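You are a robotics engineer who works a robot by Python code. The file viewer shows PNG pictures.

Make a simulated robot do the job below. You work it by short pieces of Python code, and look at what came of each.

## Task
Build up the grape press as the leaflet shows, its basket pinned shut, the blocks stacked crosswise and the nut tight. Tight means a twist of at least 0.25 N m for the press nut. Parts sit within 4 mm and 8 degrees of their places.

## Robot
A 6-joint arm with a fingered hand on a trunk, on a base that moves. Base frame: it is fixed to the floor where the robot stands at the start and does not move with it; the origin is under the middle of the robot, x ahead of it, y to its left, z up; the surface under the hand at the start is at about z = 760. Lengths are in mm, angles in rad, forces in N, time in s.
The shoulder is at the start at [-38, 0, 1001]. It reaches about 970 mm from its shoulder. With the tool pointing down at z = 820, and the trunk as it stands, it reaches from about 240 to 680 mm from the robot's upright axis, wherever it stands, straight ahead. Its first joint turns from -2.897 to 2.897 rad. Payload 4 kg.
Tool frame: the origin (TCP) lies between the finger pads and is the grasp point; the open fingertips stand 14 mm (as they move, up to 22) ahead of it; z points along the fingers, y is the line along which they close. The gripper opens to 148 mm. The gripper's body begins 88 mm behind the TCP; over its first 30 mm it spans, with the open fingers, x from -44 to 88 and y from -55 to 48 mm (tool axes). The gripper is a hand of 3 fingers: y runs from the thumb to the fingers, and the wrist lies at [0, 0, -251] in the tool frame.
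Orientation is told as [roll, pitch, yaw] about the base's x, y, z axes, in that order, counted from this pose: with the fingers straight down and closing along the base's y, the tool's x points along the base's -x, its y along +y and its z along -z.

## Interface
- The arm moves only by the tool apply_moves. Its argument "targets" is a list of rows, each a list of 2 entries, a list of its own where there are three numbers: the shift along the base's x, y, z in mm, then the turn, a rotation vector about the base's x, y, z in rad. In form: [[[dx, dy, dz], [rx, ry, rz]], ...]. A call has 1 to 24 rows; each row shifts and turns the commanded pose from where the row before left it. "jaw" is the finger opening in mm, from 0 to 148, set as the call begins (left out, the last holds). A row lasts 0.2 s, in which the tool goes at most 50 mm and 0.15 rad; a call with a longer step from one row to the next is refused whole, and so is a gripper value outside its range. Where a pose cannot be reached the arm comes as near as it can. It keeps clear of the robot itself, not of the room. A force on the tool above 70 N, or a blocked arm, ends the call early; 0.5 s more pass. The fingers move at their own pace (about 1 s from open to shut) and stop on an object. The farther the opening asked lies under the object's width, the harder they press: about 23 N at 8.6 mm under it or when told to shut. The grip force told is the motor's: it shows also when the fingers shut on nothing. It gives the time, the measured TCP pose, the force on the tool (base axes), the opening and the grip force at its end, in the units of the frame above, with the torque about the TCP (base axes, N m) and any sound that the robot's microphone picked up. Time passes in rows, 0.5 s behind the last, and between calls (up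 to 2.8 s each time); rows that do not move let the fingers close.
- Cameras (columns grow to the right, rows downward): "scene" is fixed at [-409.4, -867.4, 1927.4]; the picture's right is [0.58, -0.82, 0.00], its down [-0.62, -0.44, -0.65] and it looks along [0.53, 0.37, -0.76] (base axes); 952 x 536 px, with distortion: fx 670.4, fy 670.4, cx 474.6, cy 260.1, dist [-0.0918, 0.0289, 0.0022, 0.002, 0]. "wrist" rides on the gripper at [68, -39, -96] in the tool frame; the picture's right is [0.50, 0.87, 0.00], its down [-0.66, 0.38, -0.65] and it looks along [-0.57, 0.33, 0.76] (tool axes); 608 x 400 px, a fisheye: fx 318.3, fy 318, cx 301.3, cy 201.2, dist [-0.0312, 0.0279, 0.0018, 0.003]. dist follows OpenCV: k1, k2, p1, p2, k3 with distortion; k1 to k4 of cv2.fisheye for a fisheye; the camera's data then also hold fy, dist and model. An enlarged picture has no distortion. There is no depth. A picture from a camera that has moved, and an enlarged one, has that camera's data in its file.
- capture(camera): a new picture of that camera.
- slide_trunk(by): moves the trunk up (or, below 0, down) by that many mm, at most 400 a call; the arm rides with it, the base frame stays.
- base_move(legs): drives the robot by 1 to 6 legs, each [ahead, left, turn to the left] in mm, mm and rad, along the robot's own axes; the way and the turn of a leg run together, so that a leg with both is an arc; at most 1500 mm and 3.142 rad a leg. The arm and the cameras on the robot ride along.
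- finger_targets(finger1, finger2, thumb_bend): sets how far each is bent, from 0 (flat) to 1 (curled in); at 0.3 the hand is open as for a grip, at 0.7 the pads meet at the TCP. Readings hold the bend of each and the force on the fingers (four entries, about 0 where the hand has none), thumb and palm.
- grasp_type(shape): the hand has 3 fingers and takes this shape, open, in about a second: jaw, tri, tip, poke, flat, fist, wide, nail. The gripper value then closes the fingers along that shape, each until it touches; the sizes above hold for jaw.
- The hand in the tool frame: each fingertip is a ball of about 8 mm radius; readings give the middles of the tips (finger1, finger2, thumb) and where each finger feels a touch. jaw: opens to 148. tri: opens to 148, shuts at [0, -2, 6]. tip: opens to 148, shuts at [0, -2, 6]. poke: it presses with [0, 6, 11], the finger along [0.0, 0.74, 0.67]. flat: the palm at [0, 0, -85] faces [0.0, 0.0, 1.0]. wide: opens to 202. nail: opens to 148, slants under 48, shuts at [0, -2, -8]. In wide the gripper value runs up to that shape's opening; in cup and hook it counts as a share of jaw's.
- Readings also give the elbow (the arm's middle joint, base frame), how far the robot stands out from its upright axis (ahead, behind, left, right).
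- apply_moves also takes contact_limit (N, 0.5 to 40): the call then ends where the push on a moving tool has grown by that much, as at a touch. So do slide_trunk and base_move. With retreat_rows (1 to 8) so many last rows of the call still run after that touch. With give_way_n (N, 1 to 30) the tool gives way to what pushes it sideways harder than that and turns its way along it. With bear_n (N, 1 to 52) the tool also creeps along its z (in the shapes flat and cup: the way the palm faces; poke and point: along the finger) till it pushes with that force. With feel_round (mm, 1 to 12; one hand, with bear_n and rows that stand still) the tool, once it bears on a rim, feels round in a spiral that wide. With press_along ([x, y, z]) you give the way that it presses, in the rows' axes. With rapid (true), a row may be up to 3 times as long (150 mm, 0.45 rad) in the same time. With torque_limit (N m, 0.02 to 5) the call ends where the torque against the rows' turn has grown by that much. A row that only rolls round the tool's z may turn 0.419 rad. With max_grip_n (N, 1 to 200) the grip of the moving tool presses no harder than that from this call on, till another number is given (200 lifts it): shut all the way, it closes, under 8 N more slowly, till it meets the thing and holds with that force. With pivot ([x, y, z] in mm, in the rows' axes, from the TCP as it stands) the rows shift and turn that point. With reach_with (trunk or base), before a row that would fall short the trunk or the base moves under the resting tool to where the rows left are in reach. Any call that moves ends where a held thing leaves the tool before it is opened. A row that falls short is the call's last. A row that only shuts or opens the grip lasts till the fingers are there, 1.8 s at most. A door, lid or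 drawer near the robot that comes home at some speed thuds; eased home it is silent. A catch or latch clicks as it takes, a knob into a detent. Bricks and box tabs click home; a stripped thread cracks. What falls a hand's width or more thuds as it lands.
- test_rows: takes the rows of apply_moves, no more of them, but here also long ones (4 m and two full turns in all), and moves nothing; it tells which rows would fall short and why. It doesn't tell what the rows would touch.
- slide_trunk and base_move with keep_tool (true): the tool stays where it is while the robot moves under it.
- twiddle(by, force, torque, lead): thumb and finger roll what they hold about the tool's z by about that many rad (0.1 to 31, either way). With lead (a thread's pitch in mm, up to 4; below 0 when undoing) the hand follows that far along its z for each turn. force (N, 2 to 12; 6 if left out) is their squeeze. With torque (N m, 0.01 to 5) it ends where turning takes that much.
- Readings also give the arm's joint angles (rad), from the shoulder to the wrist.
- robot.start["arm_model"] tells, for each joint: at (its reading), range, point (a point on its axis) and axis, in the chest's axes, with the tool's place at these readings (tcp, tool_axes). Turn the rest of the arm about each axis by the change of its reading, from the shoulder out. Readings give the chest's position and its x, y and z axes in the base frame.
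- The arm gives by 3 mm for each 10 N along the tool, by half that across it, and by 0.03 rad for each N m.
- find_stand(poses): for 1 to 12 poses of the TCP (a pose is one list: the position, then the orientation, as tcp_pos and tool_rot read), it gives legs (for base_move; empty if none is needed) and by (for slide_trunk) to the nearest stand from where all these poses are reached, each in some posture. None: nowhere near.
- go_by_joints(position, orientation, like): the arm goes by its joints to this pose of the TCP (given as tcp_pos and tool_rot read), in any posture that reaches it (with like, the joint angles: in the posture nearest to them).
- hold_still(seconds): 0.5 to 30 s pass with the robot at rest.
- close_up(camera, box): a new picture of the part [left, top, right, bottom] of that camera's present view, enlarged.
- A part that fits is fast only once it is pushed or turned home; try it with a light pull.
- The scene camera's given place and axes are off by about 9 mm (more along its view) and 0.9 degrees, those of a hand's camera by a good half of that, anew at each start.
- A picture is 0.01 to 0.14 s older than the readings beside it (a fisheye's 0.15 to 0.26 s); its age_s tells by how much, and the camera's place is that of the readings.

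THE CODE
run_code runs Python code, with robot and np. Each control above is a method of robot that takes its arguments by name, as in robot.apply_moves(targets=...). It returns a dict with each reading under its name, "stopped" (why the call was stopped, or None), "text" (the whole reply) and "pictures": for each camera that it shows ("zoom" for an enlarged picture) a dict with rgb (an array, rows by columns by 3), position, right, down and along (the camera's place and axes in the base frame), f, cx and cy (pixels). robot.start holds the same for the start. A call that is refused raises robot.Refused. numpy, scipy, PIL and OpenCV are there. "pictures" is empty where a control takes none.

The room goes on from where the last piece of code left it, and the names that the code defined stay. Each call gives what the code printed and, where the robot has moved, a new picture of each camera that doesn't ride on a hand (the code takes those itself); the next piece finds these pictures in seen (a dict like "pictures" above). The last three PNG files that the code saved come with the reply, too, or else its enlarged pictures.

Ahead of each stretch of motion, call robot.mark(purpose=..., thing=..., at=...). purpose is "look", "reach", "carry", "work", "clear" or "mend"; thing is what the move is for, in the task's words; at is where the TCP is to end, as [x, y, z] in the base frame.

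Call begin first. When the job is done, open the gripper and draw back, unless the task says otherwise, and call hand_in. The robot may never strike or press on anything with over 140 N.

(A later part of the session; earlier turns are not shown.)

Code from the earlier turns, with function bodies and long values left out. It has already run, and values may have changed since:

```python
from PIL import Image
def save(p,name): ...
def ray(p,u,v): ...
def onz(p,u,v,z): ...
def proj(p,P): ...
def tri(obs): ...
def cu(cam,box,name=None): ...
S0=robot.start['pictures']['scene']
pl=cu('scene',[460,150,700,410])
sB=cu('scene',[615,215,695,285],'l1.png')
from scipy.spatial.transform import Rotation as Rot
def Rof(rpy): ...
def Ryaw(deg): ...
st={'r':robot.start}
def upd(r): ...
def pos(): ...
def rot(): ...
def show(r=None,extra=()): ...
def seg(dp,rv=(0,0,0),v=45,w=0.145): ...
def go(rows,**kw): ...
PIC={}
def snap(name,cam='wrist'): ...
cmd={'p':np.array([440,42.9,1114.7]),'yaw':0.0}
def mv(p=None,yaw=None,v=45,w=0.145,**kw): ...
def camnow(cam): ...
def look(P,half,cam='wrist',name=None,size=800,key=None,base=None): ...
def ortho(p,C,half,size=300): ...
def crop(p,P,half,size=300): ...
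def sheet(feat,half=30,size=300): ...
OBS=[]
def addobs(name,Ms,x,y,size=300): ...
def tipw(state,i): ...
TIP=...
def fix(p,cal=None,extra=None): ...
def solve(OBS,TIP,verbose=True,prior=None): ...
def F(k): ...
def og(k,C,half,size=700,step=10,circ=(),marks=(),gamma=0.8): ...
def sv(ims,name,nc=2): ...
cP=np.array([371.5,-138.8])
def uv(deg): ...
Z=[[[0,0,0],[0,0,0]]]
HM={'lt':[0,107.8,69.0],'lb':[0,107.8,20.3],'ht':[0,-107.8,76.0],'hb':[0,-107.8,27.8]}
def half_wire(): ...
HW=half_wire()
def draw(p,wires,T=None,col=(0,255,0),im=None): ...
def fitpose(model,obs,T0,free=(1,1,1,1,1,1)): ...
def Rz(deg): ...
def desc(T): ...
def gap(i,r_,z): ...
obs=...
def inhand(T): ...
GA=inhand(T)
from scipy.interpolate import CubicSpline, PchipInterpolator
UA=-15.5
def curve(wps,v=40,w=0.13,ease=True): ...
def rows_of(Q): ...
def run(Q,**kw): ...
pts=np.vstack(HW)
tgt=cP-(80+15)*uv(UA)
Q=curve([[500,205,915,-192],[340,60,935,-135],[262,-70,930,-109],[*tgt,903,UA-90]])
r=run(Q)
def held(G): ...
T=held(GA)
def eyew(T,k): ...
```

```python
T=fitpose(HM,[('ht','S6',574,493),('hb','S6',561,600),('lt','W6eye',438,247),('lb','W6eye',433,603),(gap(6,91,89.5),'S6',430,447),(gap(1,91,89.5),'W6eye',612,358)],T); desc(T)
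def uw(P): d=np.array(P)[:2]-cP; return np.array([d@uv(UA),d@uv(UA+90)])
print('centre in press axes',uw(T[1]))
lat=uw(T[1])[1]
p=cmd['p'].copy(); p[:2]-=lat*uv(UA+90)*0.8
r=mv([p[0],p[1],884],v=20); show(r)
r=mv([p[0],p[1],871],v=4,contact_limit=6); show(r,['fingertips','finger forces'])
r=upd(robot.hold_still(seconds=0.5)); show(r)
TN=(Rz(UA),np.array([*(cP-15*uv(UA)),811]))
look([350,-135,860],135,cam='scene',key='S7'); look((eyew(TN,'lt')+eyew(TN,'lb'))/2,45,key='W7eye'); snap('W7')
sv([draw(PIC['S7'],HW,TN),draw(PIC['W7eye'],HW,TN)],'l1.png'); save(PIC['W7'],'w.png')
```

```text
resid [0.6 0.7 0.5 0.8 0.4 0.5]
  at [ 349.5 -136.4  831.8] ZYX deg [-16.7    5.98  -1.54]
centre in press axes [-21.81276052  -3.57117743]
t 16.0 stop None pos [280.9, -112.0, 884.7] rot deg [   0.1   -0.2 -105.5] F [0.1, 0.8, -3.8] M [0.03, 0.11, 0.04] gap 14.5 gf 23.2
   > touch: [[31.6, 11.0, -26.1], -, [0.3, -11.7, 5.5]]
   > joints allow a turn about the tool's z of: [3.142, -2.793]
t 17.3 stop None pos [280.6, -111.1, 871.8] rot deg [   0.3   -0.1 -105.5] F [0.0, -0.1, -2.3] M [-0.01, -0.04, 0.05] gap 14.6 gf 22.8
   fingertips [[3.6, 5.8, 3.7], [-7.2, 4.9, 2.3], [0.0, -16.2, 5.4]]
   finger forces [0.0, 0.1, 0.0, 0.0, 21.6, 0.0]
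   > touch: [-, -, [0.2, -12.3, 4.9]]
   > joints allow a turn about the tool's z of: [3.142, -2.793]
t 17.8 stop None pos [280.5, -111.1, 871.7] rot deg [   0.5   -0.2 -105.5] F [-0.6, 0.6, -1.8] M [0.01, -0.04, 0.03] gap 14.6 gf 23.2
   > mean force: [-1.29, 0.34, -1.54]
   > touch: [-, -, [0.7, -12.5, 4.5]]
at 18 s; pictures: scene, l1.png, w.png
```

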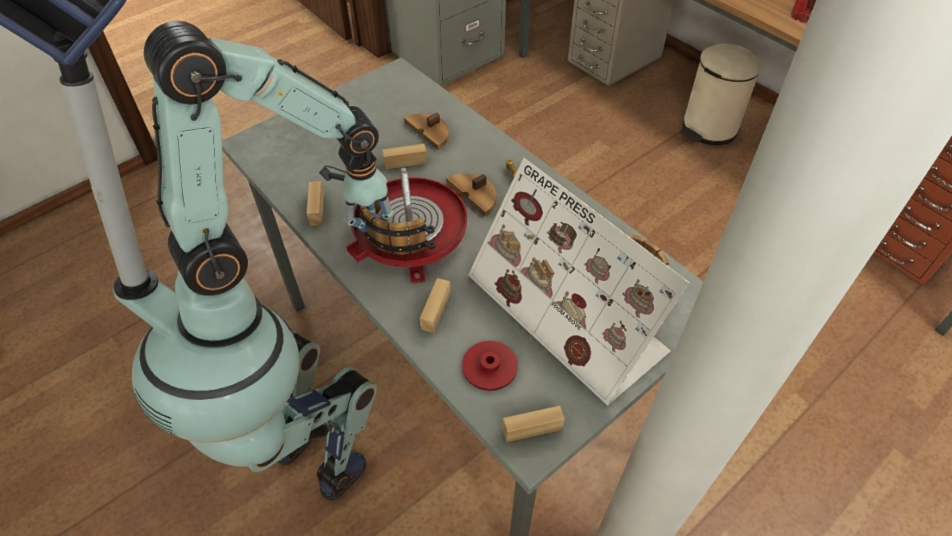

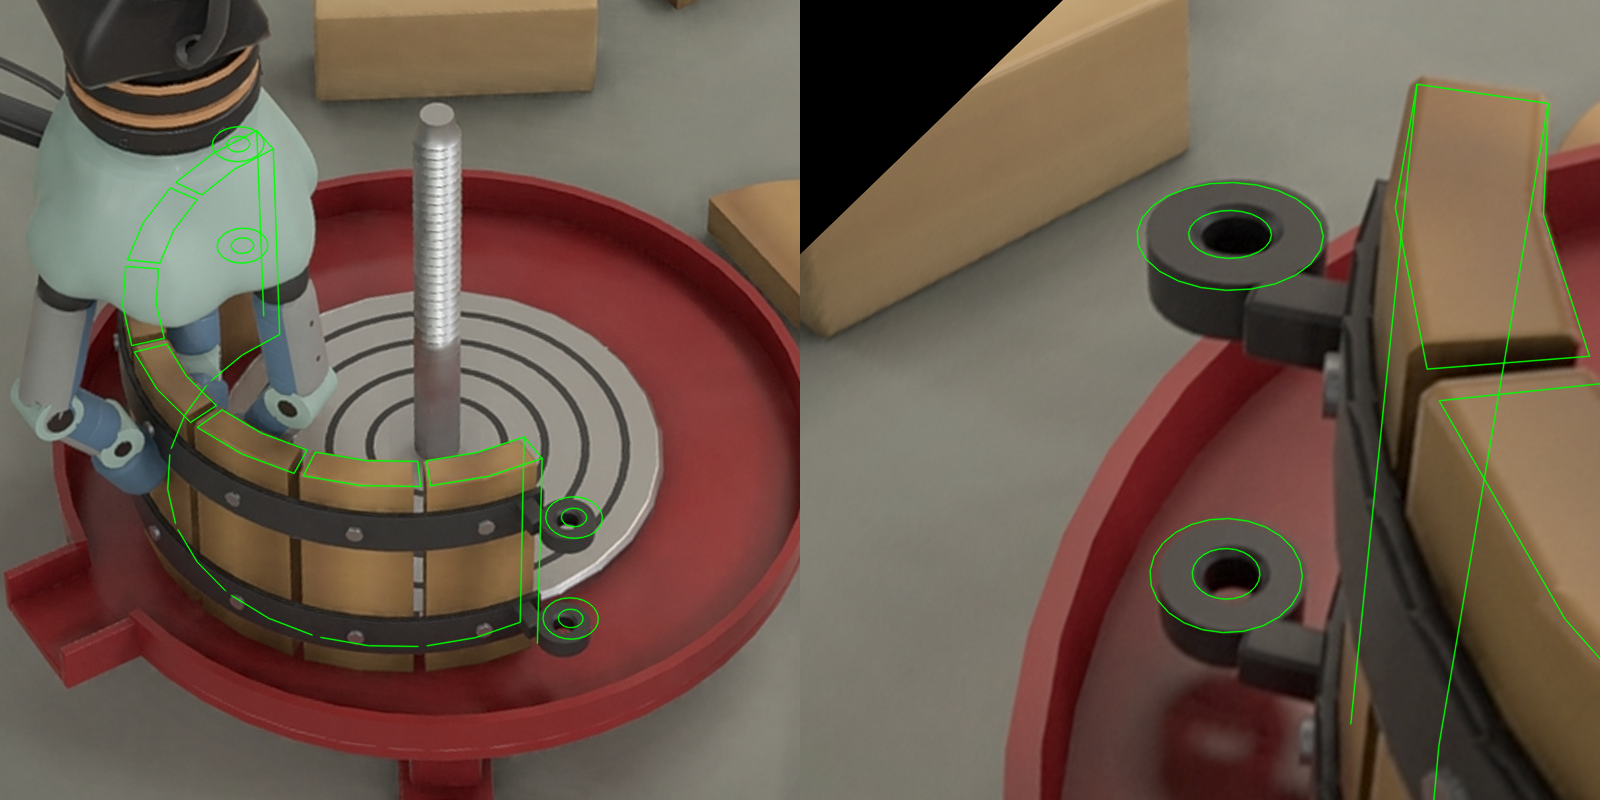

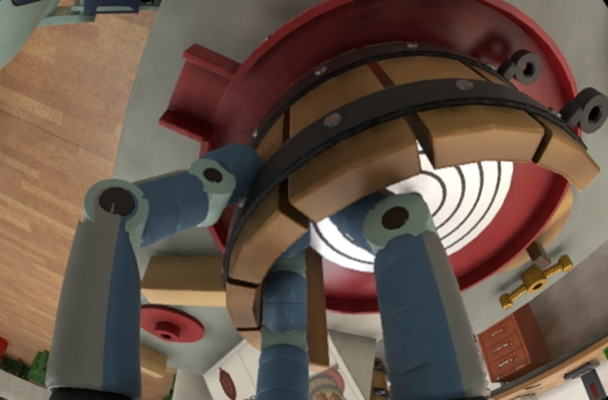

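```python
T=fitpose(HM,[('ht','S7',571,521),('hb','S7',565,625),('lt','W7eye',435,233),('lb','W7eye',429,574),(gap(6,91,89.5),'S7',422,486),(gap(6,91,1),'S7',421,670),(gap(5,91,1),'S7',301,660)],TN); desc(T)
print('centre in press axes',uw(T[1]))
d=uw(T[1]); yawA=Rot.from_matrix(T[0]).as_euler('ZYX',degrees=True)[0]
dy=UA-yawA
# new TCP so that the half's centre lands 2 mm short of the spindle
rel=cmd['p'][:2]-T[1][:2]
pn=cP-1.5*uv(UA)+Rz(dy)[:2,:2]@rel
print(dy,pn-cmd['p'][:2])
r=mv([*pn,870.0],cmd['yaw']+dy,v=4,contact_limit=8); show(r)
r=upd(robot.hold_still(seconds=0.5)); show(r)
TN=(Rz(UA),np.array([*cP,810.5]))
look([360,-135,860],135,cam='scene',key='S8'); look((eyew(TN,'lt')+eyew(TN,'lb'))/2,45,key='W8eye'); snap('W8')
sv([draw(PIC['S8'],HW,TN),draw(PIC['W8eye'],HW,TN)],'l1.png'); save(PIC['W8'],'w.png')
```

```text
resid [0.3 0.8 0.3 0.1 0.3 0.6 0.7]
  at [ 356.8 -134.8  809.5] ZYX deg [-16.32   0.49  -0.01]
centre in press axes [-15.25949498  -0.06990041]
0.817681280999004 [12.94113886 -4.69757162]
t 19.0 stop None pos [292.6, -114.7, 871.3] rot deg [   0.3   -0.1 -104.6] F [-0.9, -0.4, -0.1] M [-0.01, 0.01, -0.05] gap 14.6 gf 23.2
   > touch: [-, -, [0.2, -11.9, 5.2]]
   > joints allow a turn about the tool's z of: [3.142, -2.793]
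t 19.5 stop None pos [292.6, -114.7, 871.3] rot deg [   0.3   -0.2 -104.6] F [-0.1, 0.5, -1.0] M [0.04, 0.03, -0.03] gap 14.6 gf 22.7
   > mean force: [-0.76, 0.4, -0.1]
   > touch: [-, -, [0.7, -11.1, 5.0]]
at 20 s; pictures: scene, l1.png, w.png
```

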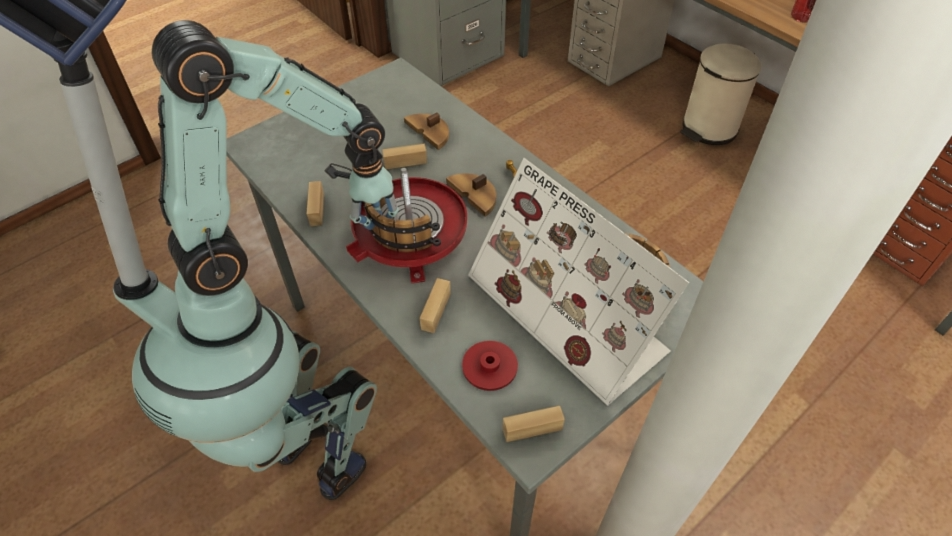

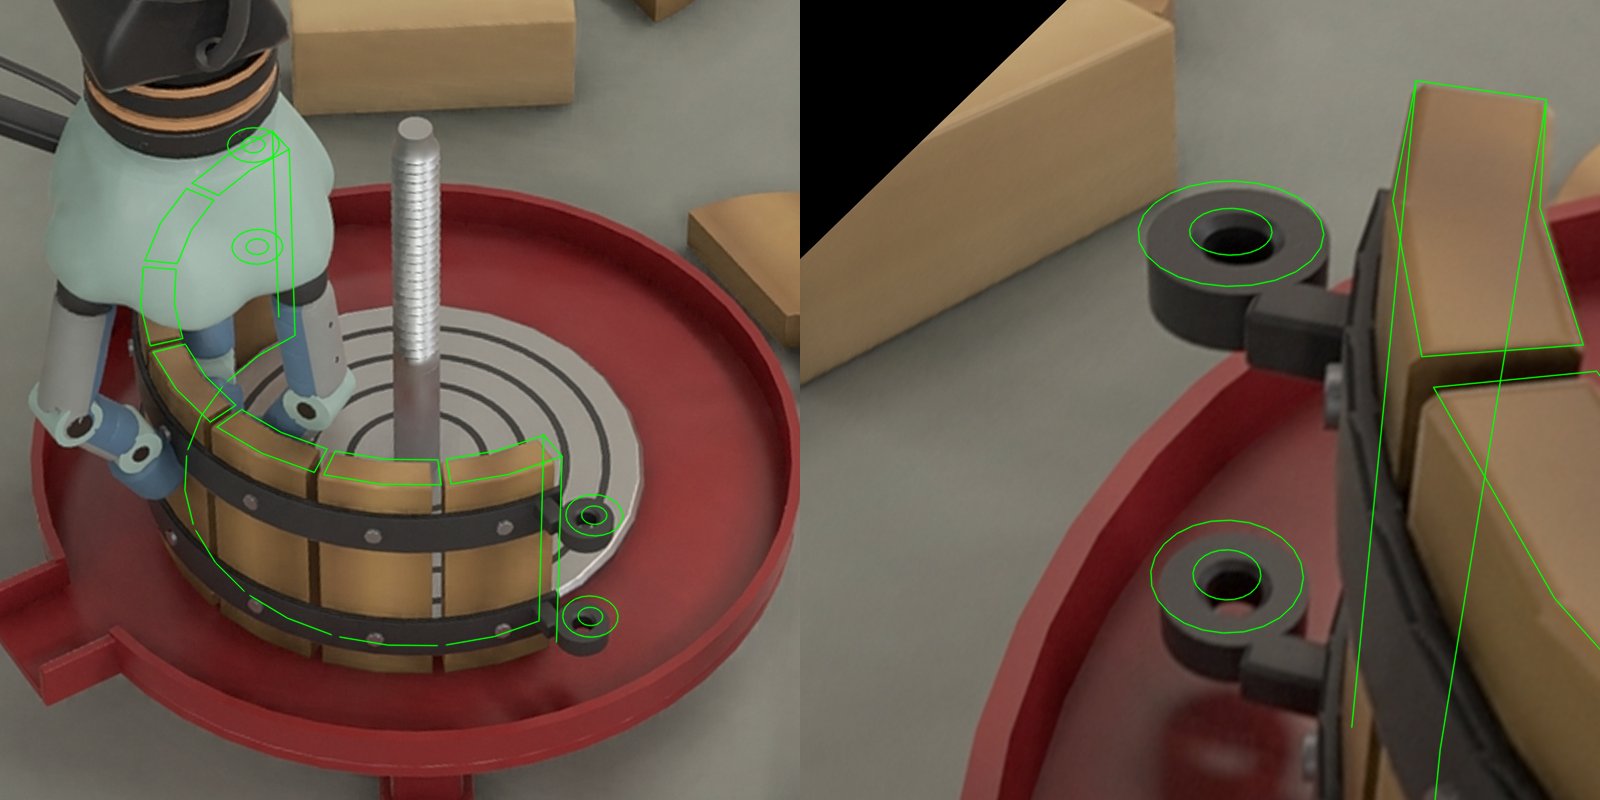

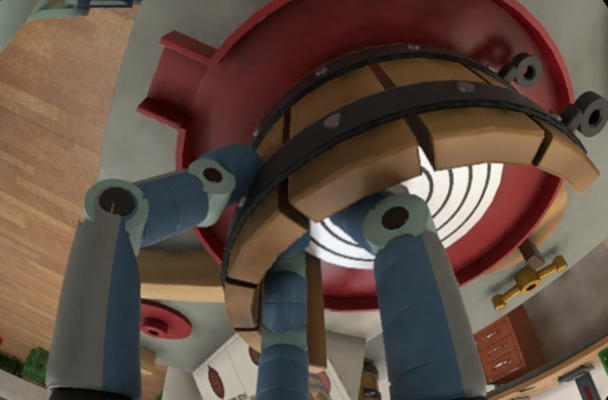

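```python
T=fitpose(HM,[('ht','S8',589,518),('hb','S8',584,622),('lt','W8eye',437,239),('lb','W8eye',433,584),(gap(6,91,89.5),'S8',440,485),(gap(6,91,1),'S8',437,671),(gap(5,91,1),'S8',317,661)],TN); desc(T)
d=uw(T[1]); print(d)
pn=cmd['p'][:2]-(d[0]-0.3)*uv(UA)
r=mv([*pn,870.0],v=3,contact_limit=6); show(r)
TN=(Rz(UA),np.array([*cP,809.7]))
look([360,-135,860],135,cam='scene',key='S9'); look((eyew(TN,'lt')+eyew(TN,'lb'))/2,45,key='W9eye'); snap('W9')
sv([draw(PIC['S9'],HW,TN),draw(PIC['W9eye'],HW,TN)],'l1.png')
```

```text
resid [0.3 0.3 0.1 0.2 0.1 0.4 0.5]
  at [ 368.7 -139.4  810.7] ZYX deg [-16.01   0.56  -0.18]
[-2.50161425 -1.2728578 ]
t 20.1 stop None pos [294.1, -116.5, 871.8] rot deg [   0.2   -0.2 -104.6] F [-2.0, -0.3, -0.6] M [-0.01, 0.04, -0.01] gap 14.6 gf 22.8
   > touch: [-, -, [-0.2, -12.1, 5.3]]
   > joints allow a turn about the tool's z of: [3.142, -2.793]
at 20 s; pictures: scene, l1.png
```

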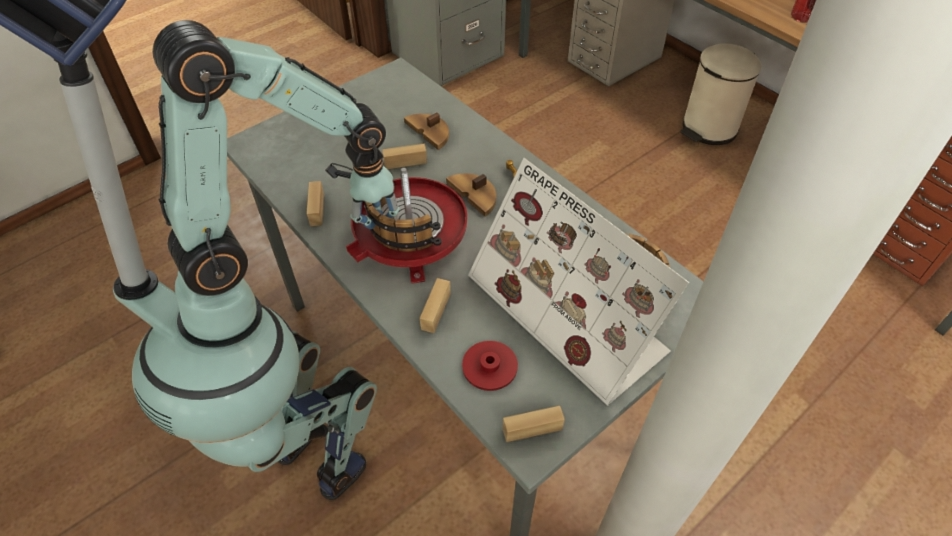

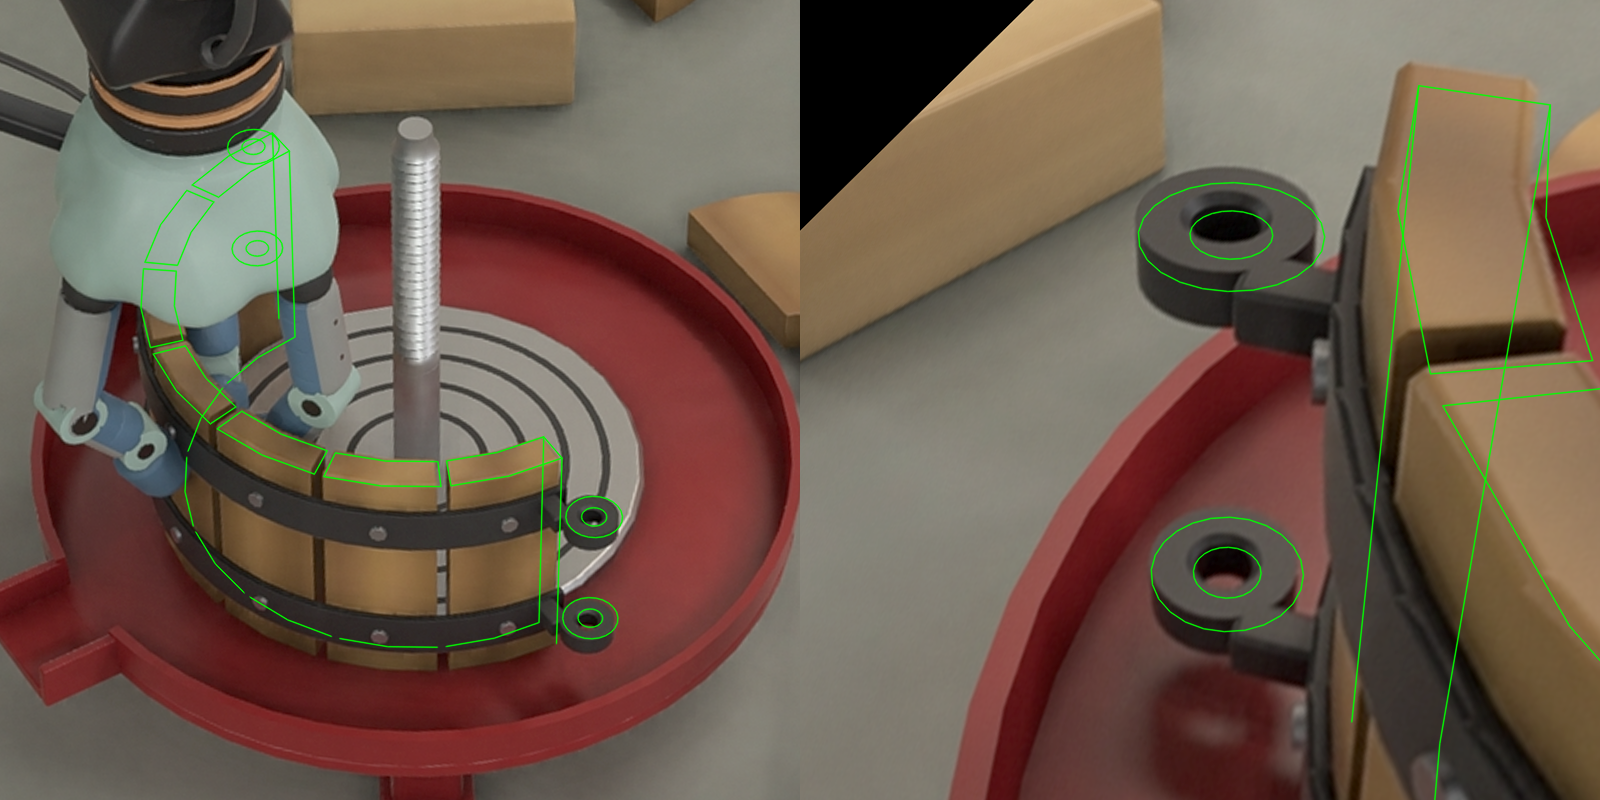

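```python
PIC['SB']=dict(sB,cam='scene'); PIC['Sleaf']=dict(pl,cam='scene')
sv([PIC['W1B']['rgb'],PIC['W2B']['rgb']],'l1.png')
sv([og('SB',[520,-620,849.5],130),og('W1B',[520,-620,849.5],130)],'l2.png')
def oz(k,u,v,z): return onz(F(k),u,v,z)
BL=oz('Sleaf',246,260,762); BR=oz('Sleaf',531,524,762); print(BL,BR)
e=(BR-BL)/np.linalg.norm(BR-BL)
for (u,v),B_ in (((359,18),BL),((699,272),BR)):
    o,d=ray(F('Sleaf'),u,v); t=((B_-o)@e)/(d@e); print('top',o+t*d)
print('base back',oz('Sleaf',661,414,761),oz('W1B',404,720,761))
print('B eye top',oz('W1B',483,373,836),oz('W1B',483,373,829),'low',oz('W1B',481,478,787.8),oz('W1B',481,478,780.3))
for uv_ in [(233,138),(400,58),(529,488)]: print(onz(fix(dict(S0,cam='scene')),*uv_,760))
```

```text
[ 348.27625506 -319.22755781  762.        ] [ 239.4137912  -721.01458662  762.        ]
top [ 492.18407886 -358.21876246 1022.81267932]
top [ 385.0327516  -760.46941636 1019.12651019]
base back [ 421.26308031 -771.41966616  761.        ] [ 530.77081645 -373.21261238  761.        ]
B eye top [ 527.33367566 -514.03022496  836.        ] [ 529.69115476 -527.71807304  829.        ] low [ 526.74175001 -509.65210454  787.8       ] [ 528.94431883 -522.42243407  780.3       ]
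[381.38789424 491.72991004 760.        ]
[935.92993035 350.18520541 760.        ]
[  15.10227513 -682.45020853  760.        ]
at 20 s; pictures: l1.png, l2.png
```

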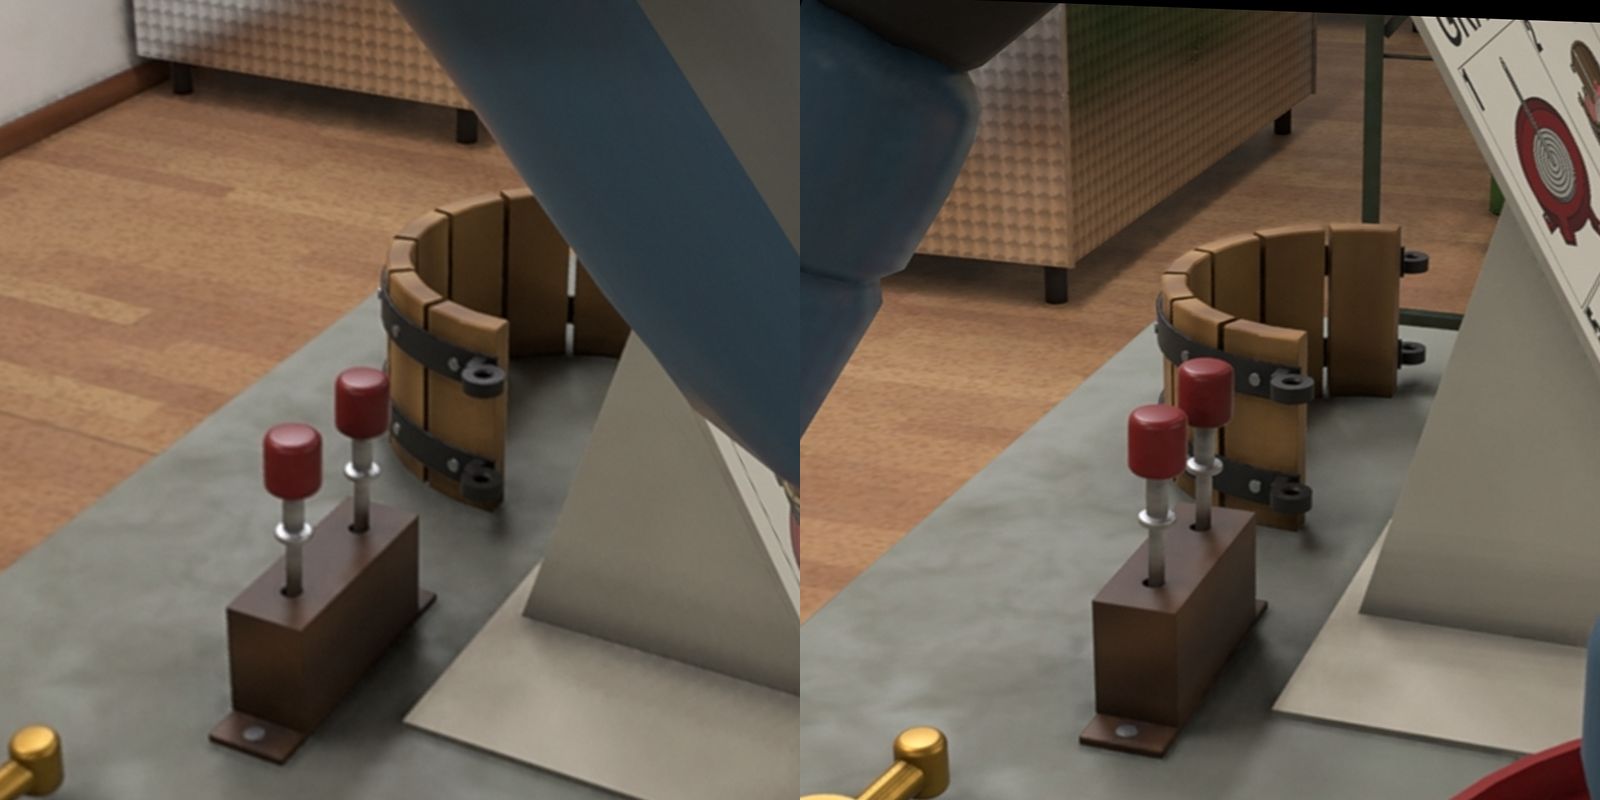

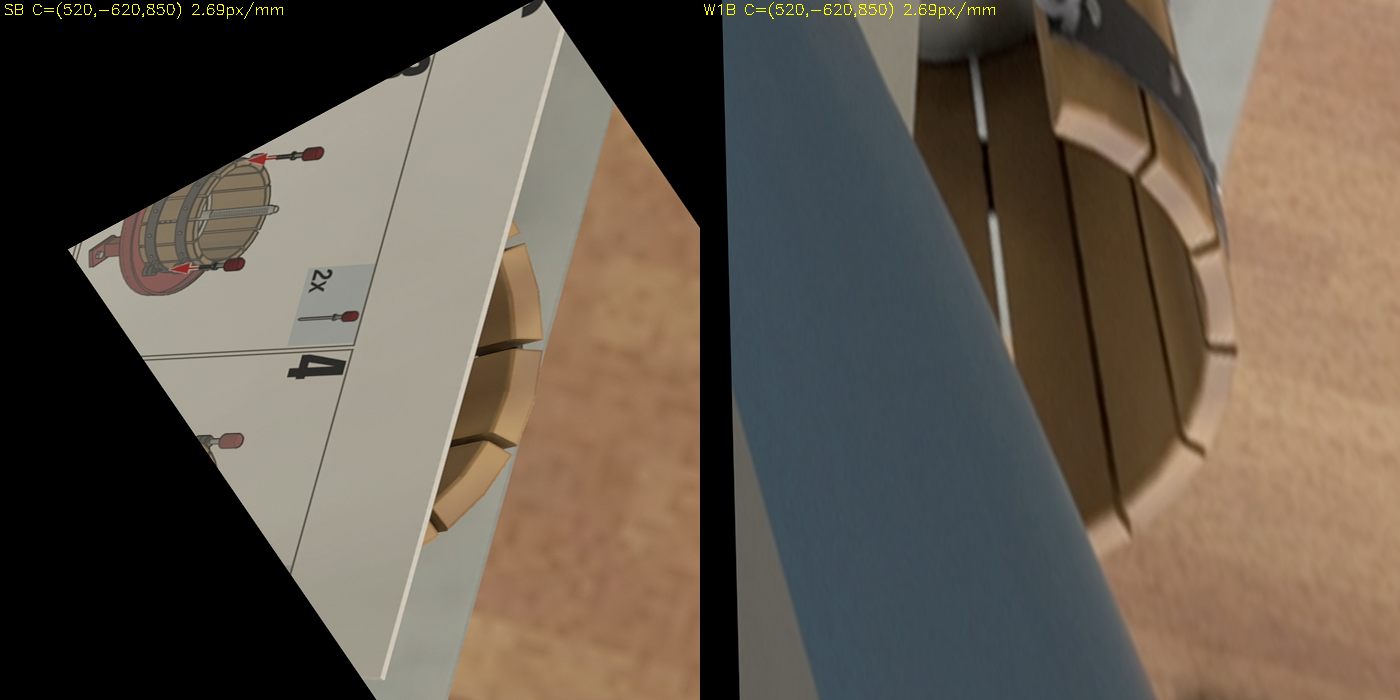

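```python
PIC['S0']=dict(S0,cam='scene'); q=F('S0')
o,d=ray(q,217,372); t=-o[1]/d[1]; print('ball',o+t*d,'R',t*np.linalg.norm(ray(q,300,372)[1]-ray(q,133,372)[1])/2)
im=og('S0',[300,-150,760],700,size=1000)
Image.fromarray(im).save('l1.png')
cu('scene',[100,250,420,510],'l2.png')
for k in ('chest position','chest axes','trunk travel left (down, up)','stands out','robot x, y, heading'): print(k,st['r'][k])
for x,y in [(585,-638),(570,-300),(540,-250)]:
    print(robot.find_stand(poses=[[x,y,825,0,0,-1.83],[x,y,900,0,0,-1.83]])['text'])
```

```text
ball [-128.47296965    0.          702.19409763] R 169.16127688172267
chest position [-68.0, 0.3, 1006.7]
chest axes [[0.9806, 0.0, -0.1959], [0.0, 1.0, 0.0], [0.1959, 0.0, 0.9806]]
trunk travel left (down, up) [-150.0, 167.0]
stands out [354.0, 316.0, 352.0, 260.0]
robot x, y, heading [0.5, -0.0, -0.005]
legs: [[1050.0, -300.0, 0.0]]
by: 100.0
legs: [[75.0, -75.0, 0.0]]
by: 100.0
legs: [[75.0, 0.0, 0.0]]
by: 0.0
at 20 s; pictures: scene, l1.png, l2.png
```

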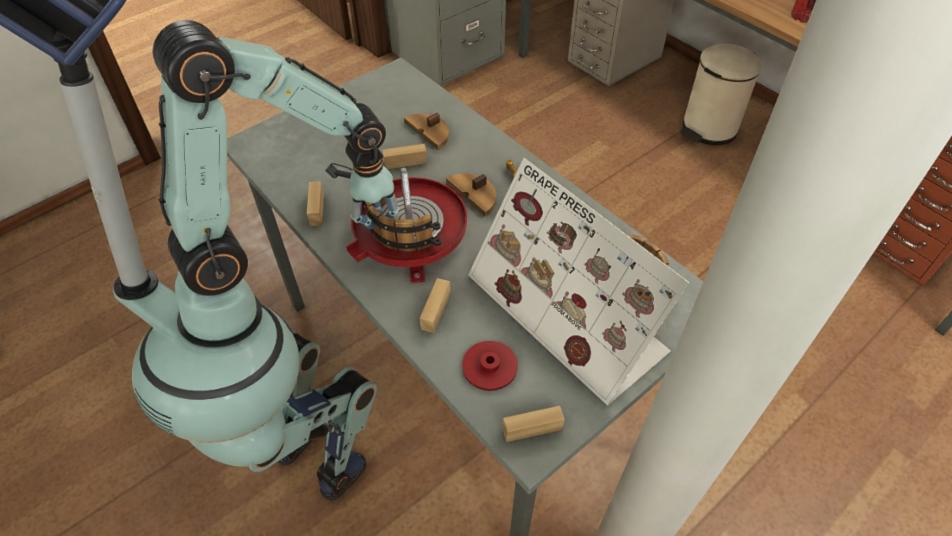

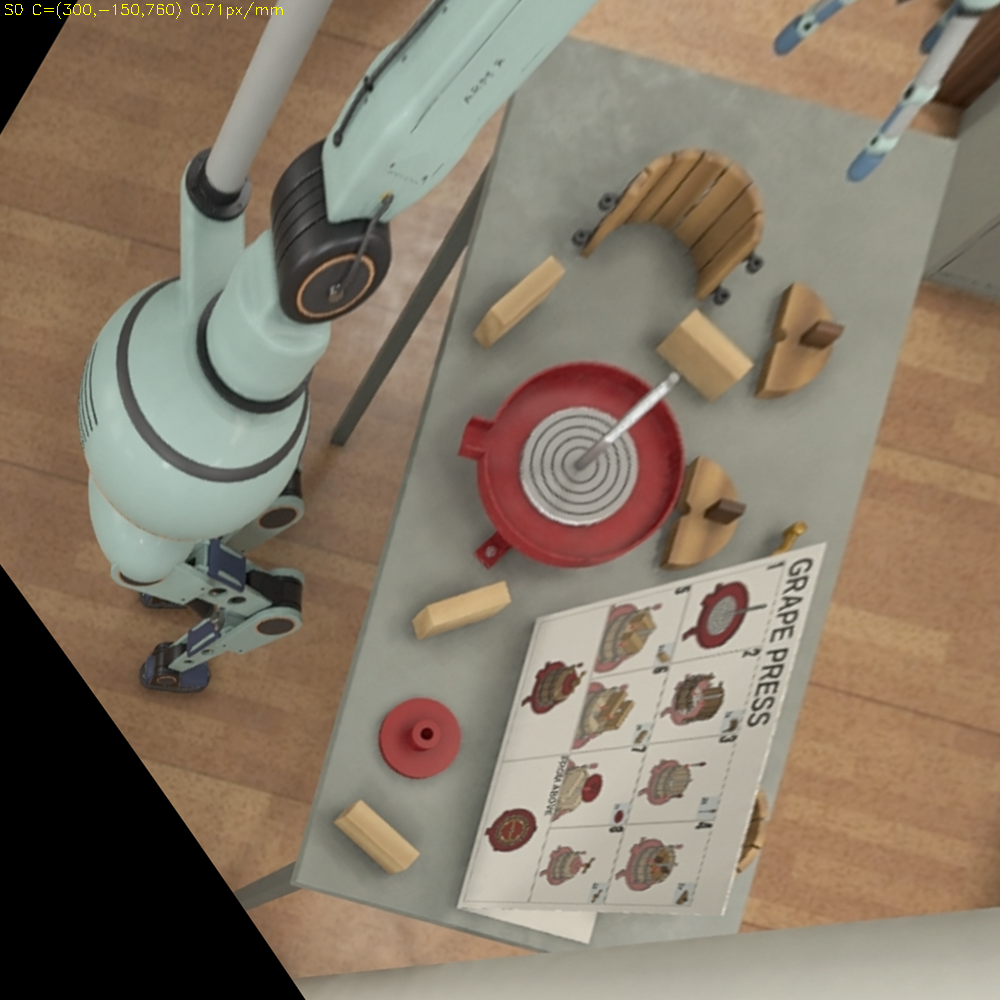

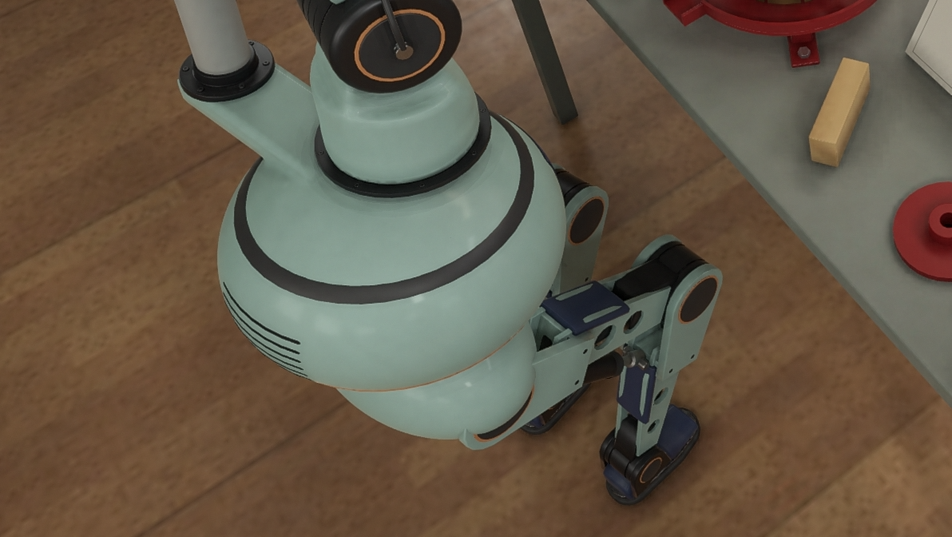

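```python
robot.mark(purpose='clear',thing='first basket half',at=[294,-116,1070])
r=go(Z,jaw=46); show(r,['fingertips'])
Q=curve([[cmd['p'][0],cmd['p'][1],930,cmd['yaw']],[cmd['p'][0],cmd['p'][1],1070,cmd['yaw']]],v=45)
r=run(Q); show(r)
look([360,-135,860],135,cam='scene',key='S10'); look([*cP,860],135,key='W10'); snap('W10f')
sv([draw(PIC['S10'],HW,TN),draw(PIC['W10'],HW,TN)],'l1.png'); save(PIC['W10f'],'w.png')
```

```text
t 21.9 stop None pos [294.2, -116.6, 872.2] rot deg [   0.3   -0.1 -104.6] F [-0.1, -0.5, 0.1] M [0.06, 0.03, -0.04] gap 46.2 gf 0.0
   fingertips [[26.9, 15.9, 6.4], [-26.3, 15.7, 6.7], [0.1, -30.7, 6.3]]
   > mean force: [0.17, -0.26, -0.08]
   > touch: [[52.2, 22.2, -27.6], -, -]
   > joints allow a turn about the tool's z of: [3.142, -2.793]
t 23.5 stop None pos [295.5, -115.5, 1072.9] rot deg [   0.1    0.3 -104.6] F [-0.4, -0.1, 0.4] M [0.0, -0.01, 0.0] gap 46.1 gf 0.1
   > joints allow a turn about the tool's z of: [3.142, -2.793]
at 23 s; pictures: scene, l1.png, w.png
```

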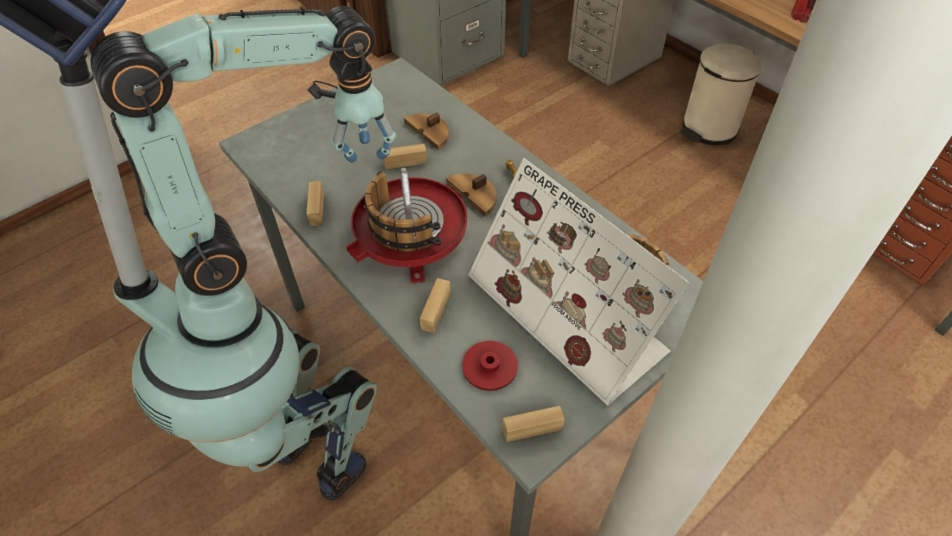

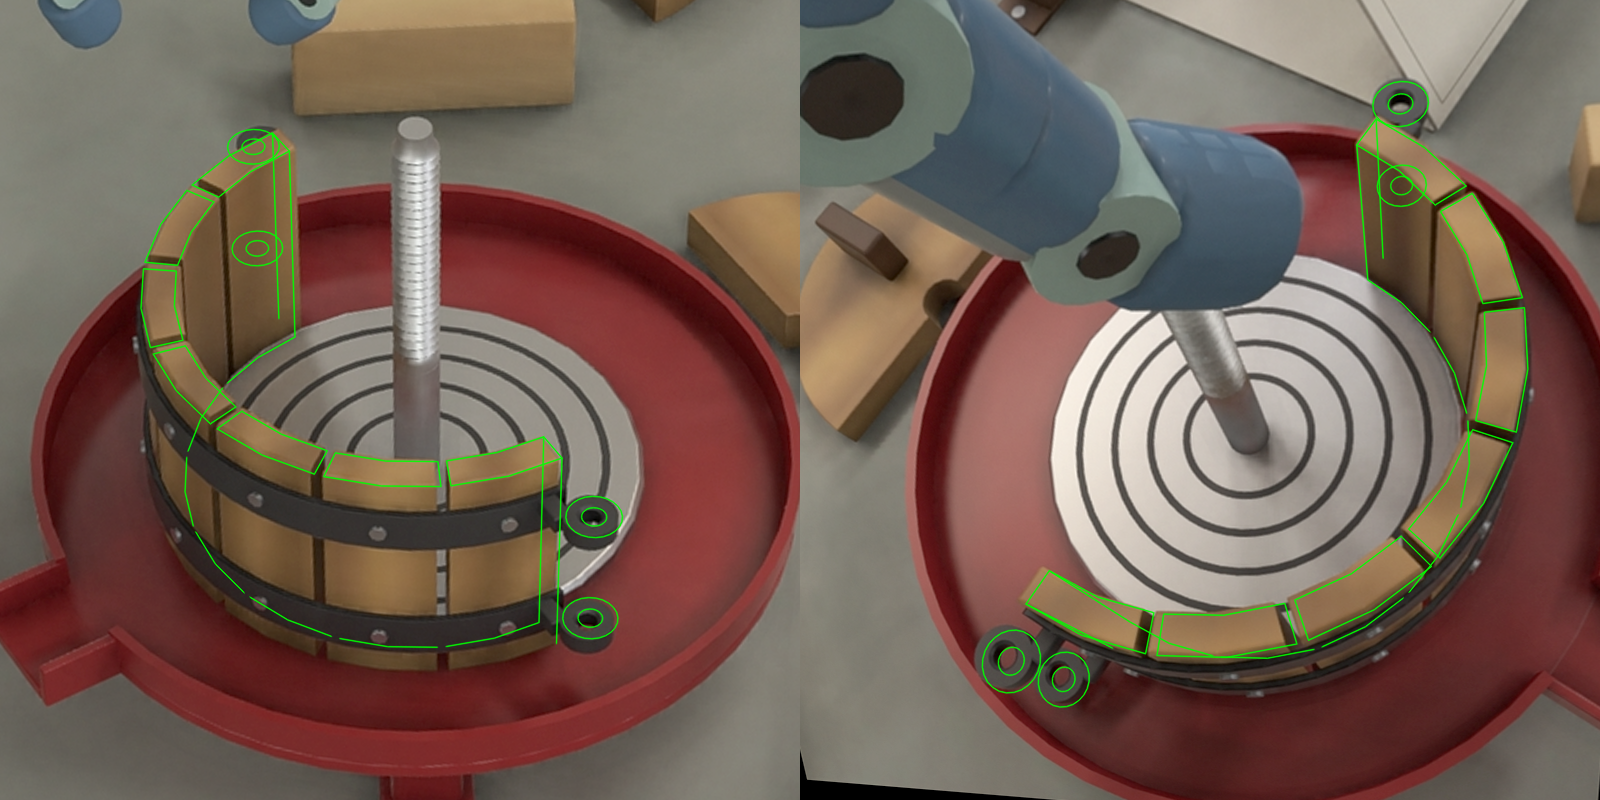

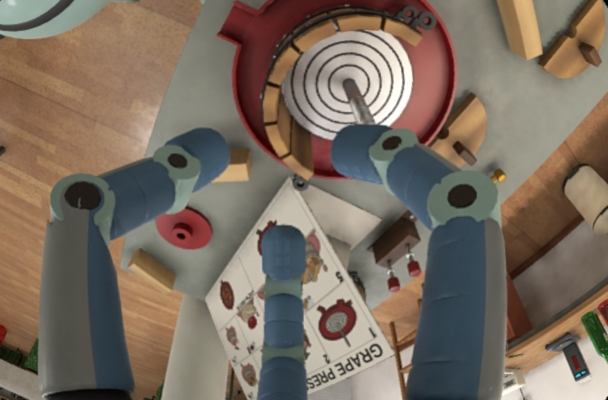

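```python
look([570,-400,840],80,key='W10pins'); look([189,-482,775],75,key='W10plate'); look([124,-626,785],80,key='W10b4'); look([490,-360,1020],50,key='W10leaf')
look([189,-482,775],75,cam='scene',key='Splate'); look([124,-626,785],80,cam='scene',key='Sb4'); look([240,-304,785],80,cam='scene',key='Sb3'); look([330,110,785],80,cam='scene',key='Sb1')
look([580,-190,785],95,key='W10bd2'); look([660,100,785],95,cam='scene',key='Sbd1'); look([560,-190,785],95,cam='scene',key='Sbd2')
sv([PIC[k]['rgb'] for k in ('W10pins','W10plate','Splate','W10leaf')],'l1.png')
```

```text
at 23 s; pictures: l1.png
```

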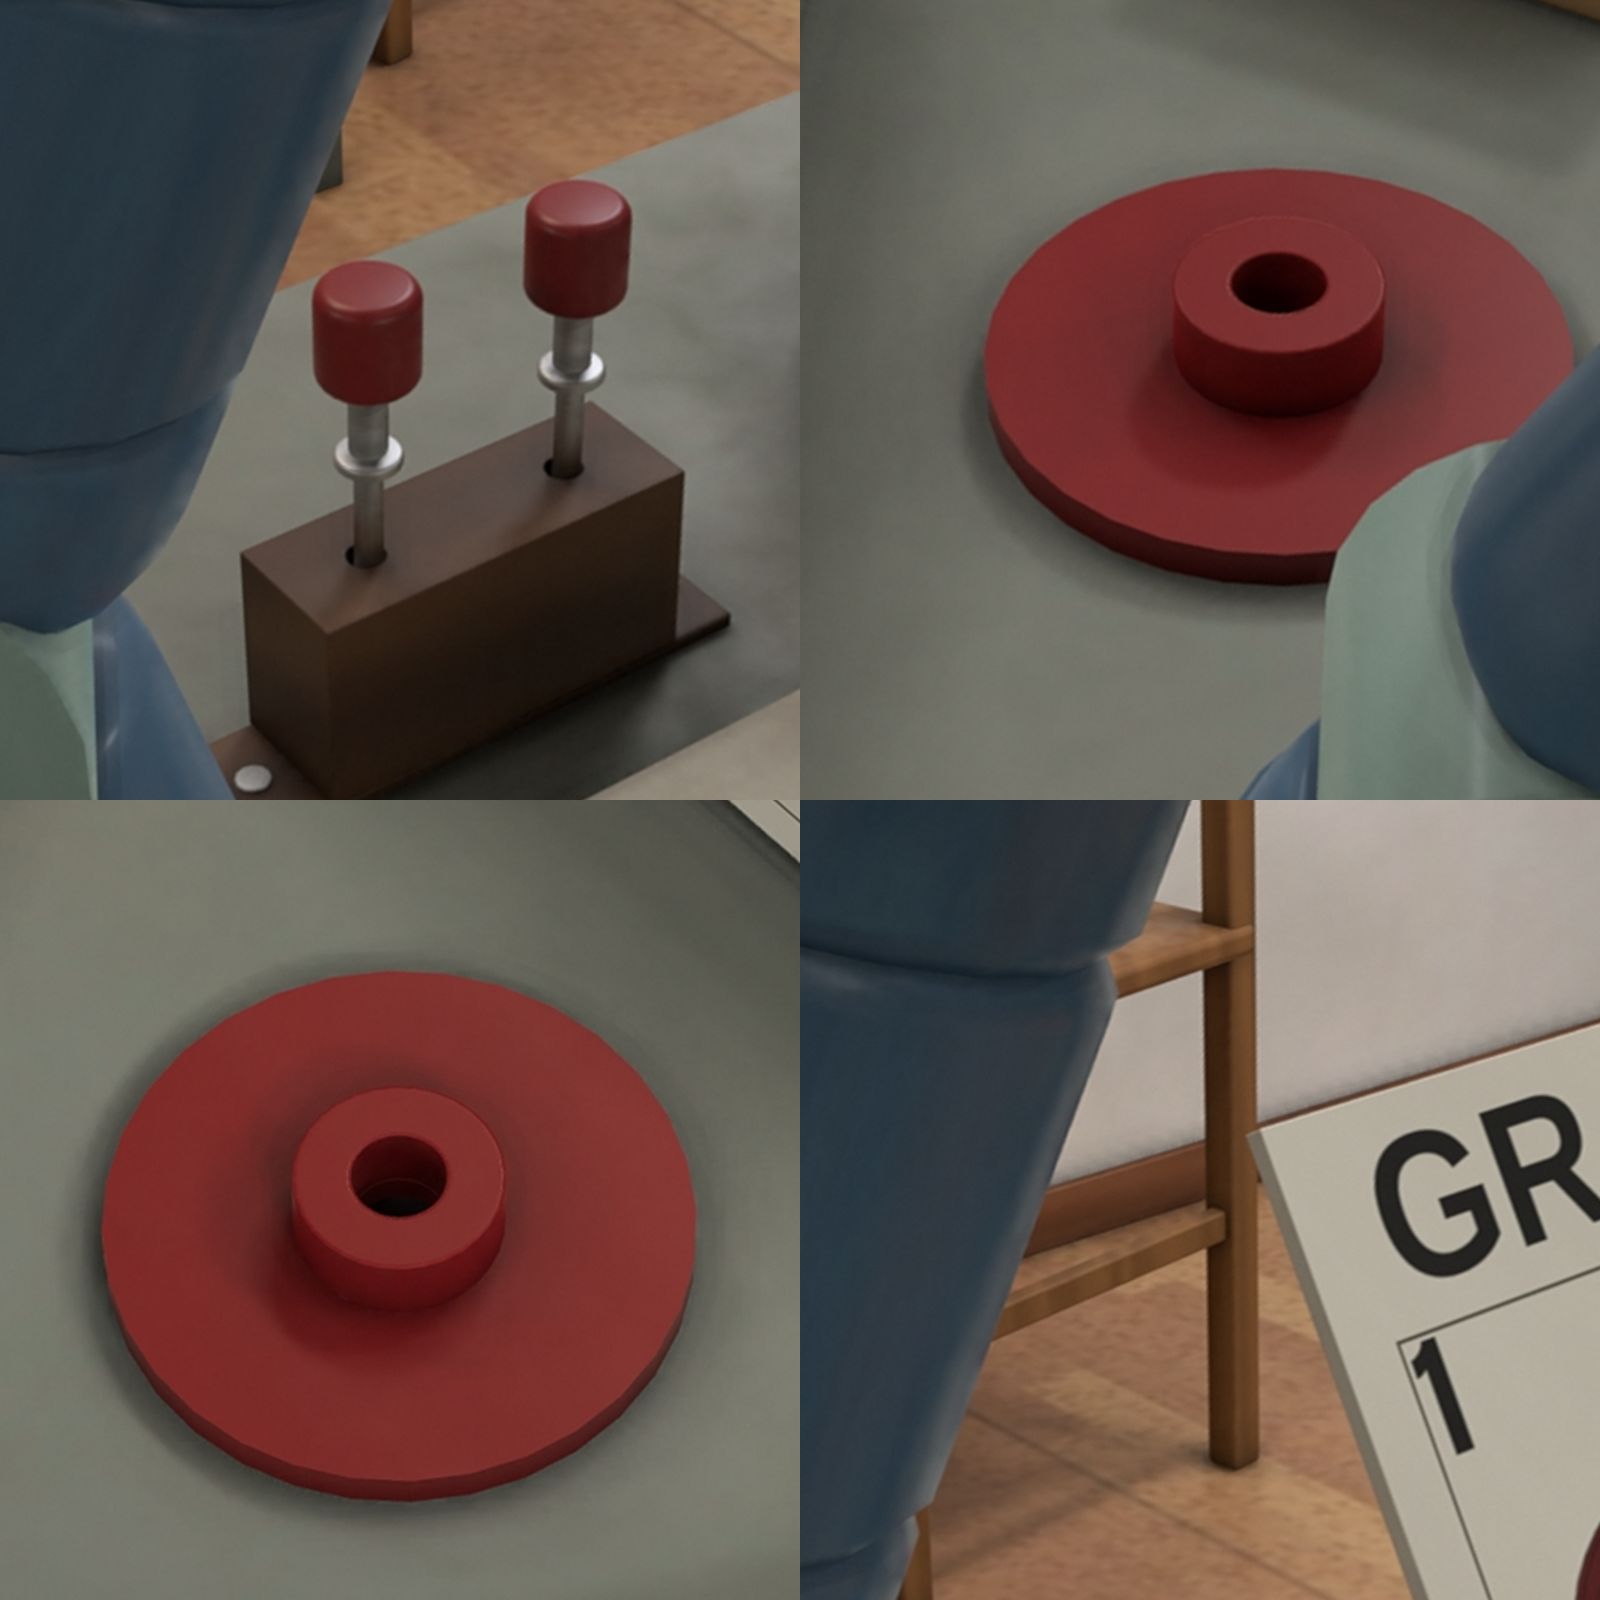

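```python
OBS+=[('plate','W10plate',478,283),('plate','Splate',398,376),('plate','W1press',615,76),('plate','W2press',510,191),
('leafTL','W10leaf',457,333),('leafTL','Sleaf',359,19),
('pin1','W10pins',367,285),('pin1','W1B',293,436),('pin1','W2B',357,413),('pin2','W10pins',579,203),('pin2','W1B',362,379),('pin2','W2B',406,366),
('screw','W10pins',253,777),('screw','W1B',254,733),('screw','W2B',326,731),('screw','W0a',288,422),
('hc1','W10pins',330,632),('hc1','W1B',302,629),('hc1','W2B',378,610),('hc2','W10pins',241,553),('hc2','W1B',228,608),('hc2','W2B',292,602),('hc3','W10pins',685,470),('hc3','W1B',418,516),('hc3','W2B',455,512),
('col1','W10pins',368,456),('col1','W1B',294,530),('col1','W2B',357,516),('hole1','W10pins',366,555),('hole1','W1B',291,592),('hole1','W2B',353,582),('hole2','W10pins',563,467),('hole2','W1B',358,528),('hole2','W2B',400,526),
('disc','W10',448,439),('Aht','W10',601,102),('Aht','S10',593,518)]
X=solve(OBS,TIP)
```

```text
w [-0.32  0.41 -0.49] [2.9 6.1 4.9] sd [0.06 0.06 0.1 ] [0.5 0.4 0.7]
s [-0.05  0.42 -0.68] [ 3.3  6.9 -2.6]
cost 90.03323410707017 [('eyeR', 'W1eye', 0.7), ('eyeR2', 'W0b', 0.7), ('eyeR2', 'W1eye', 0.7), ('eyeL', 'W0b', 1.3), ('eyeL', 'W2eyeL', 1.0), ('b2aQ', 'W2mid', 0.7), ('b2aQ', 'W3b2', 0.7), ('b2bP', 'W0b', 0.9), ('disc', 'W1disc', 0.8), ('disc', 'SP', 0.8), ('plate', 'W10plate', 1.5), ('plate', 'W1press', 1.3), ('plate', 'W2press', 1.3), ('leafTL', 'W10leaf', 0.7), ('hc3', 'W1B', 0.7), ('disc', 'W10', 1.3), ('tip', 'S0hand', 1.1), ('tip', 'S0hand', 1.2), ('tip', 'S1hand', 2.1), ('tip', 'S1hand', 1.5), ('tip', 'S2hand', 1.8), ('tip', 'S2hand', 1.7), ('tip', 'S3hand', 2.0), ('tip', 'S3hand', 2.1), ('tip', 'S3hand', 0.8)]
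Aht [ 342.  -242.5  885.6]
b2aP [515.7  58.4 803.3]
b2aQ [535.5  79.4 804. ]
b2bP [593.2 -16.7 804.1]
b2bQ [613.3   4.3 804. ]
bolt [339.1 -15.6 769.4]
col1 [ 571.7 -373.5  837.4]
disc [ 371.5 -138.1  816. ]
eyeL [394.1 194.8 835.6]
eyeL2 [393.1 192.9 787.7]
eyeR [595.7 118.6 829. ]
eyeR2 [595.9 118.5 779.7]
hc1 [ 563.1 -351.2  811.9]
hc2 [ 593.8 -360.   810.2]
hc3 [ 540.1 -437.   810.9]
hole1 [ 573.9 -374.7  810.7]
hole2 [ 560.3 -421.9  811.4]
leafTL [ 491.9 -358.4 1023.3]
nut [ 667.3 -251.8  787.1]
pin1 [ 571.  -373.6  876.3]
pin2 [ 557.6 -420.8  876.5]
plate [ 183.6 -485.8  785. ]
screw [ 581.9 -347.4  766. ]
spt [ 371.6 -138.9  969.8]
[[ 0.1   0.02 -0.12 -0.01 -0.13 -0.29]
 [ 0.03 -0.02 -0.2   0.06 -0.01 -0.18]
 [-0.06  0.04  0.18 -0.07  0.37 -0.1 ]
 [-0.02  0.02  0.11 -0.12 -0.28  0.28]
 [-0.09  0.02  0.04  0.16  0.05  0.26]]
at 23 s; pictures: none, as the robot has not moved
```

```python
robot.mark(purpose='reach',thing='second basket half',at=[588,-638,825])
r=upd(robot.base_move(legs=[[0,-150,-0.266],[86,-202,0]],contact_limit=None) if False else robot.base_move(legs=[[0,-150,-0.266],[86,-202,0]]))
show(r,['robot x, y, heading','chest position','chest axes','joint angles','elbow','stands out'])
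cmd['p']=pos(); cmd['yaw']=np.degrees(r['tool_rot'][2])
save(snap('W11f'),'w.png')
look([183.6,-485.8,785],75,key='W11plate'); look([124,-626,785],80,key='W11b4'); look(pos()+[0,0,10],110,cam='scene',key='S11hand')
sv([PIC[k]['rgb'] for k in ('W11plate','S11hand')],'l1.png')
```

```text
t 27.6 stop None pos [266.7, -551.7, 1071.9] rot deg [  -0.1    0.3 -119.6] F [-0.4, 0.0, 0.6] M [0.01, 0.01, 0.02] gap 46.1 gf 0.0
   robot x, y, heading [9.6, -363.4, -0.261]
   chest position [-54.2, -346.0, 1007.3]
   chest axes [[0.9469, -0.2547, -0.1961], [0.2598, 0.9657, 0.0002], [0.1893, -0.0512, 0.9806]]
   joint angles [0.414, -0.258, 0.0, 1.911, 0.086, 1.311, -0.173]
   elbow [-0.2, -335.3, 1377.1]
   stands out [352.0, 316.0, 352.0, 260.0]
at 28 s; pictures: scene, w.png, l1.png
```

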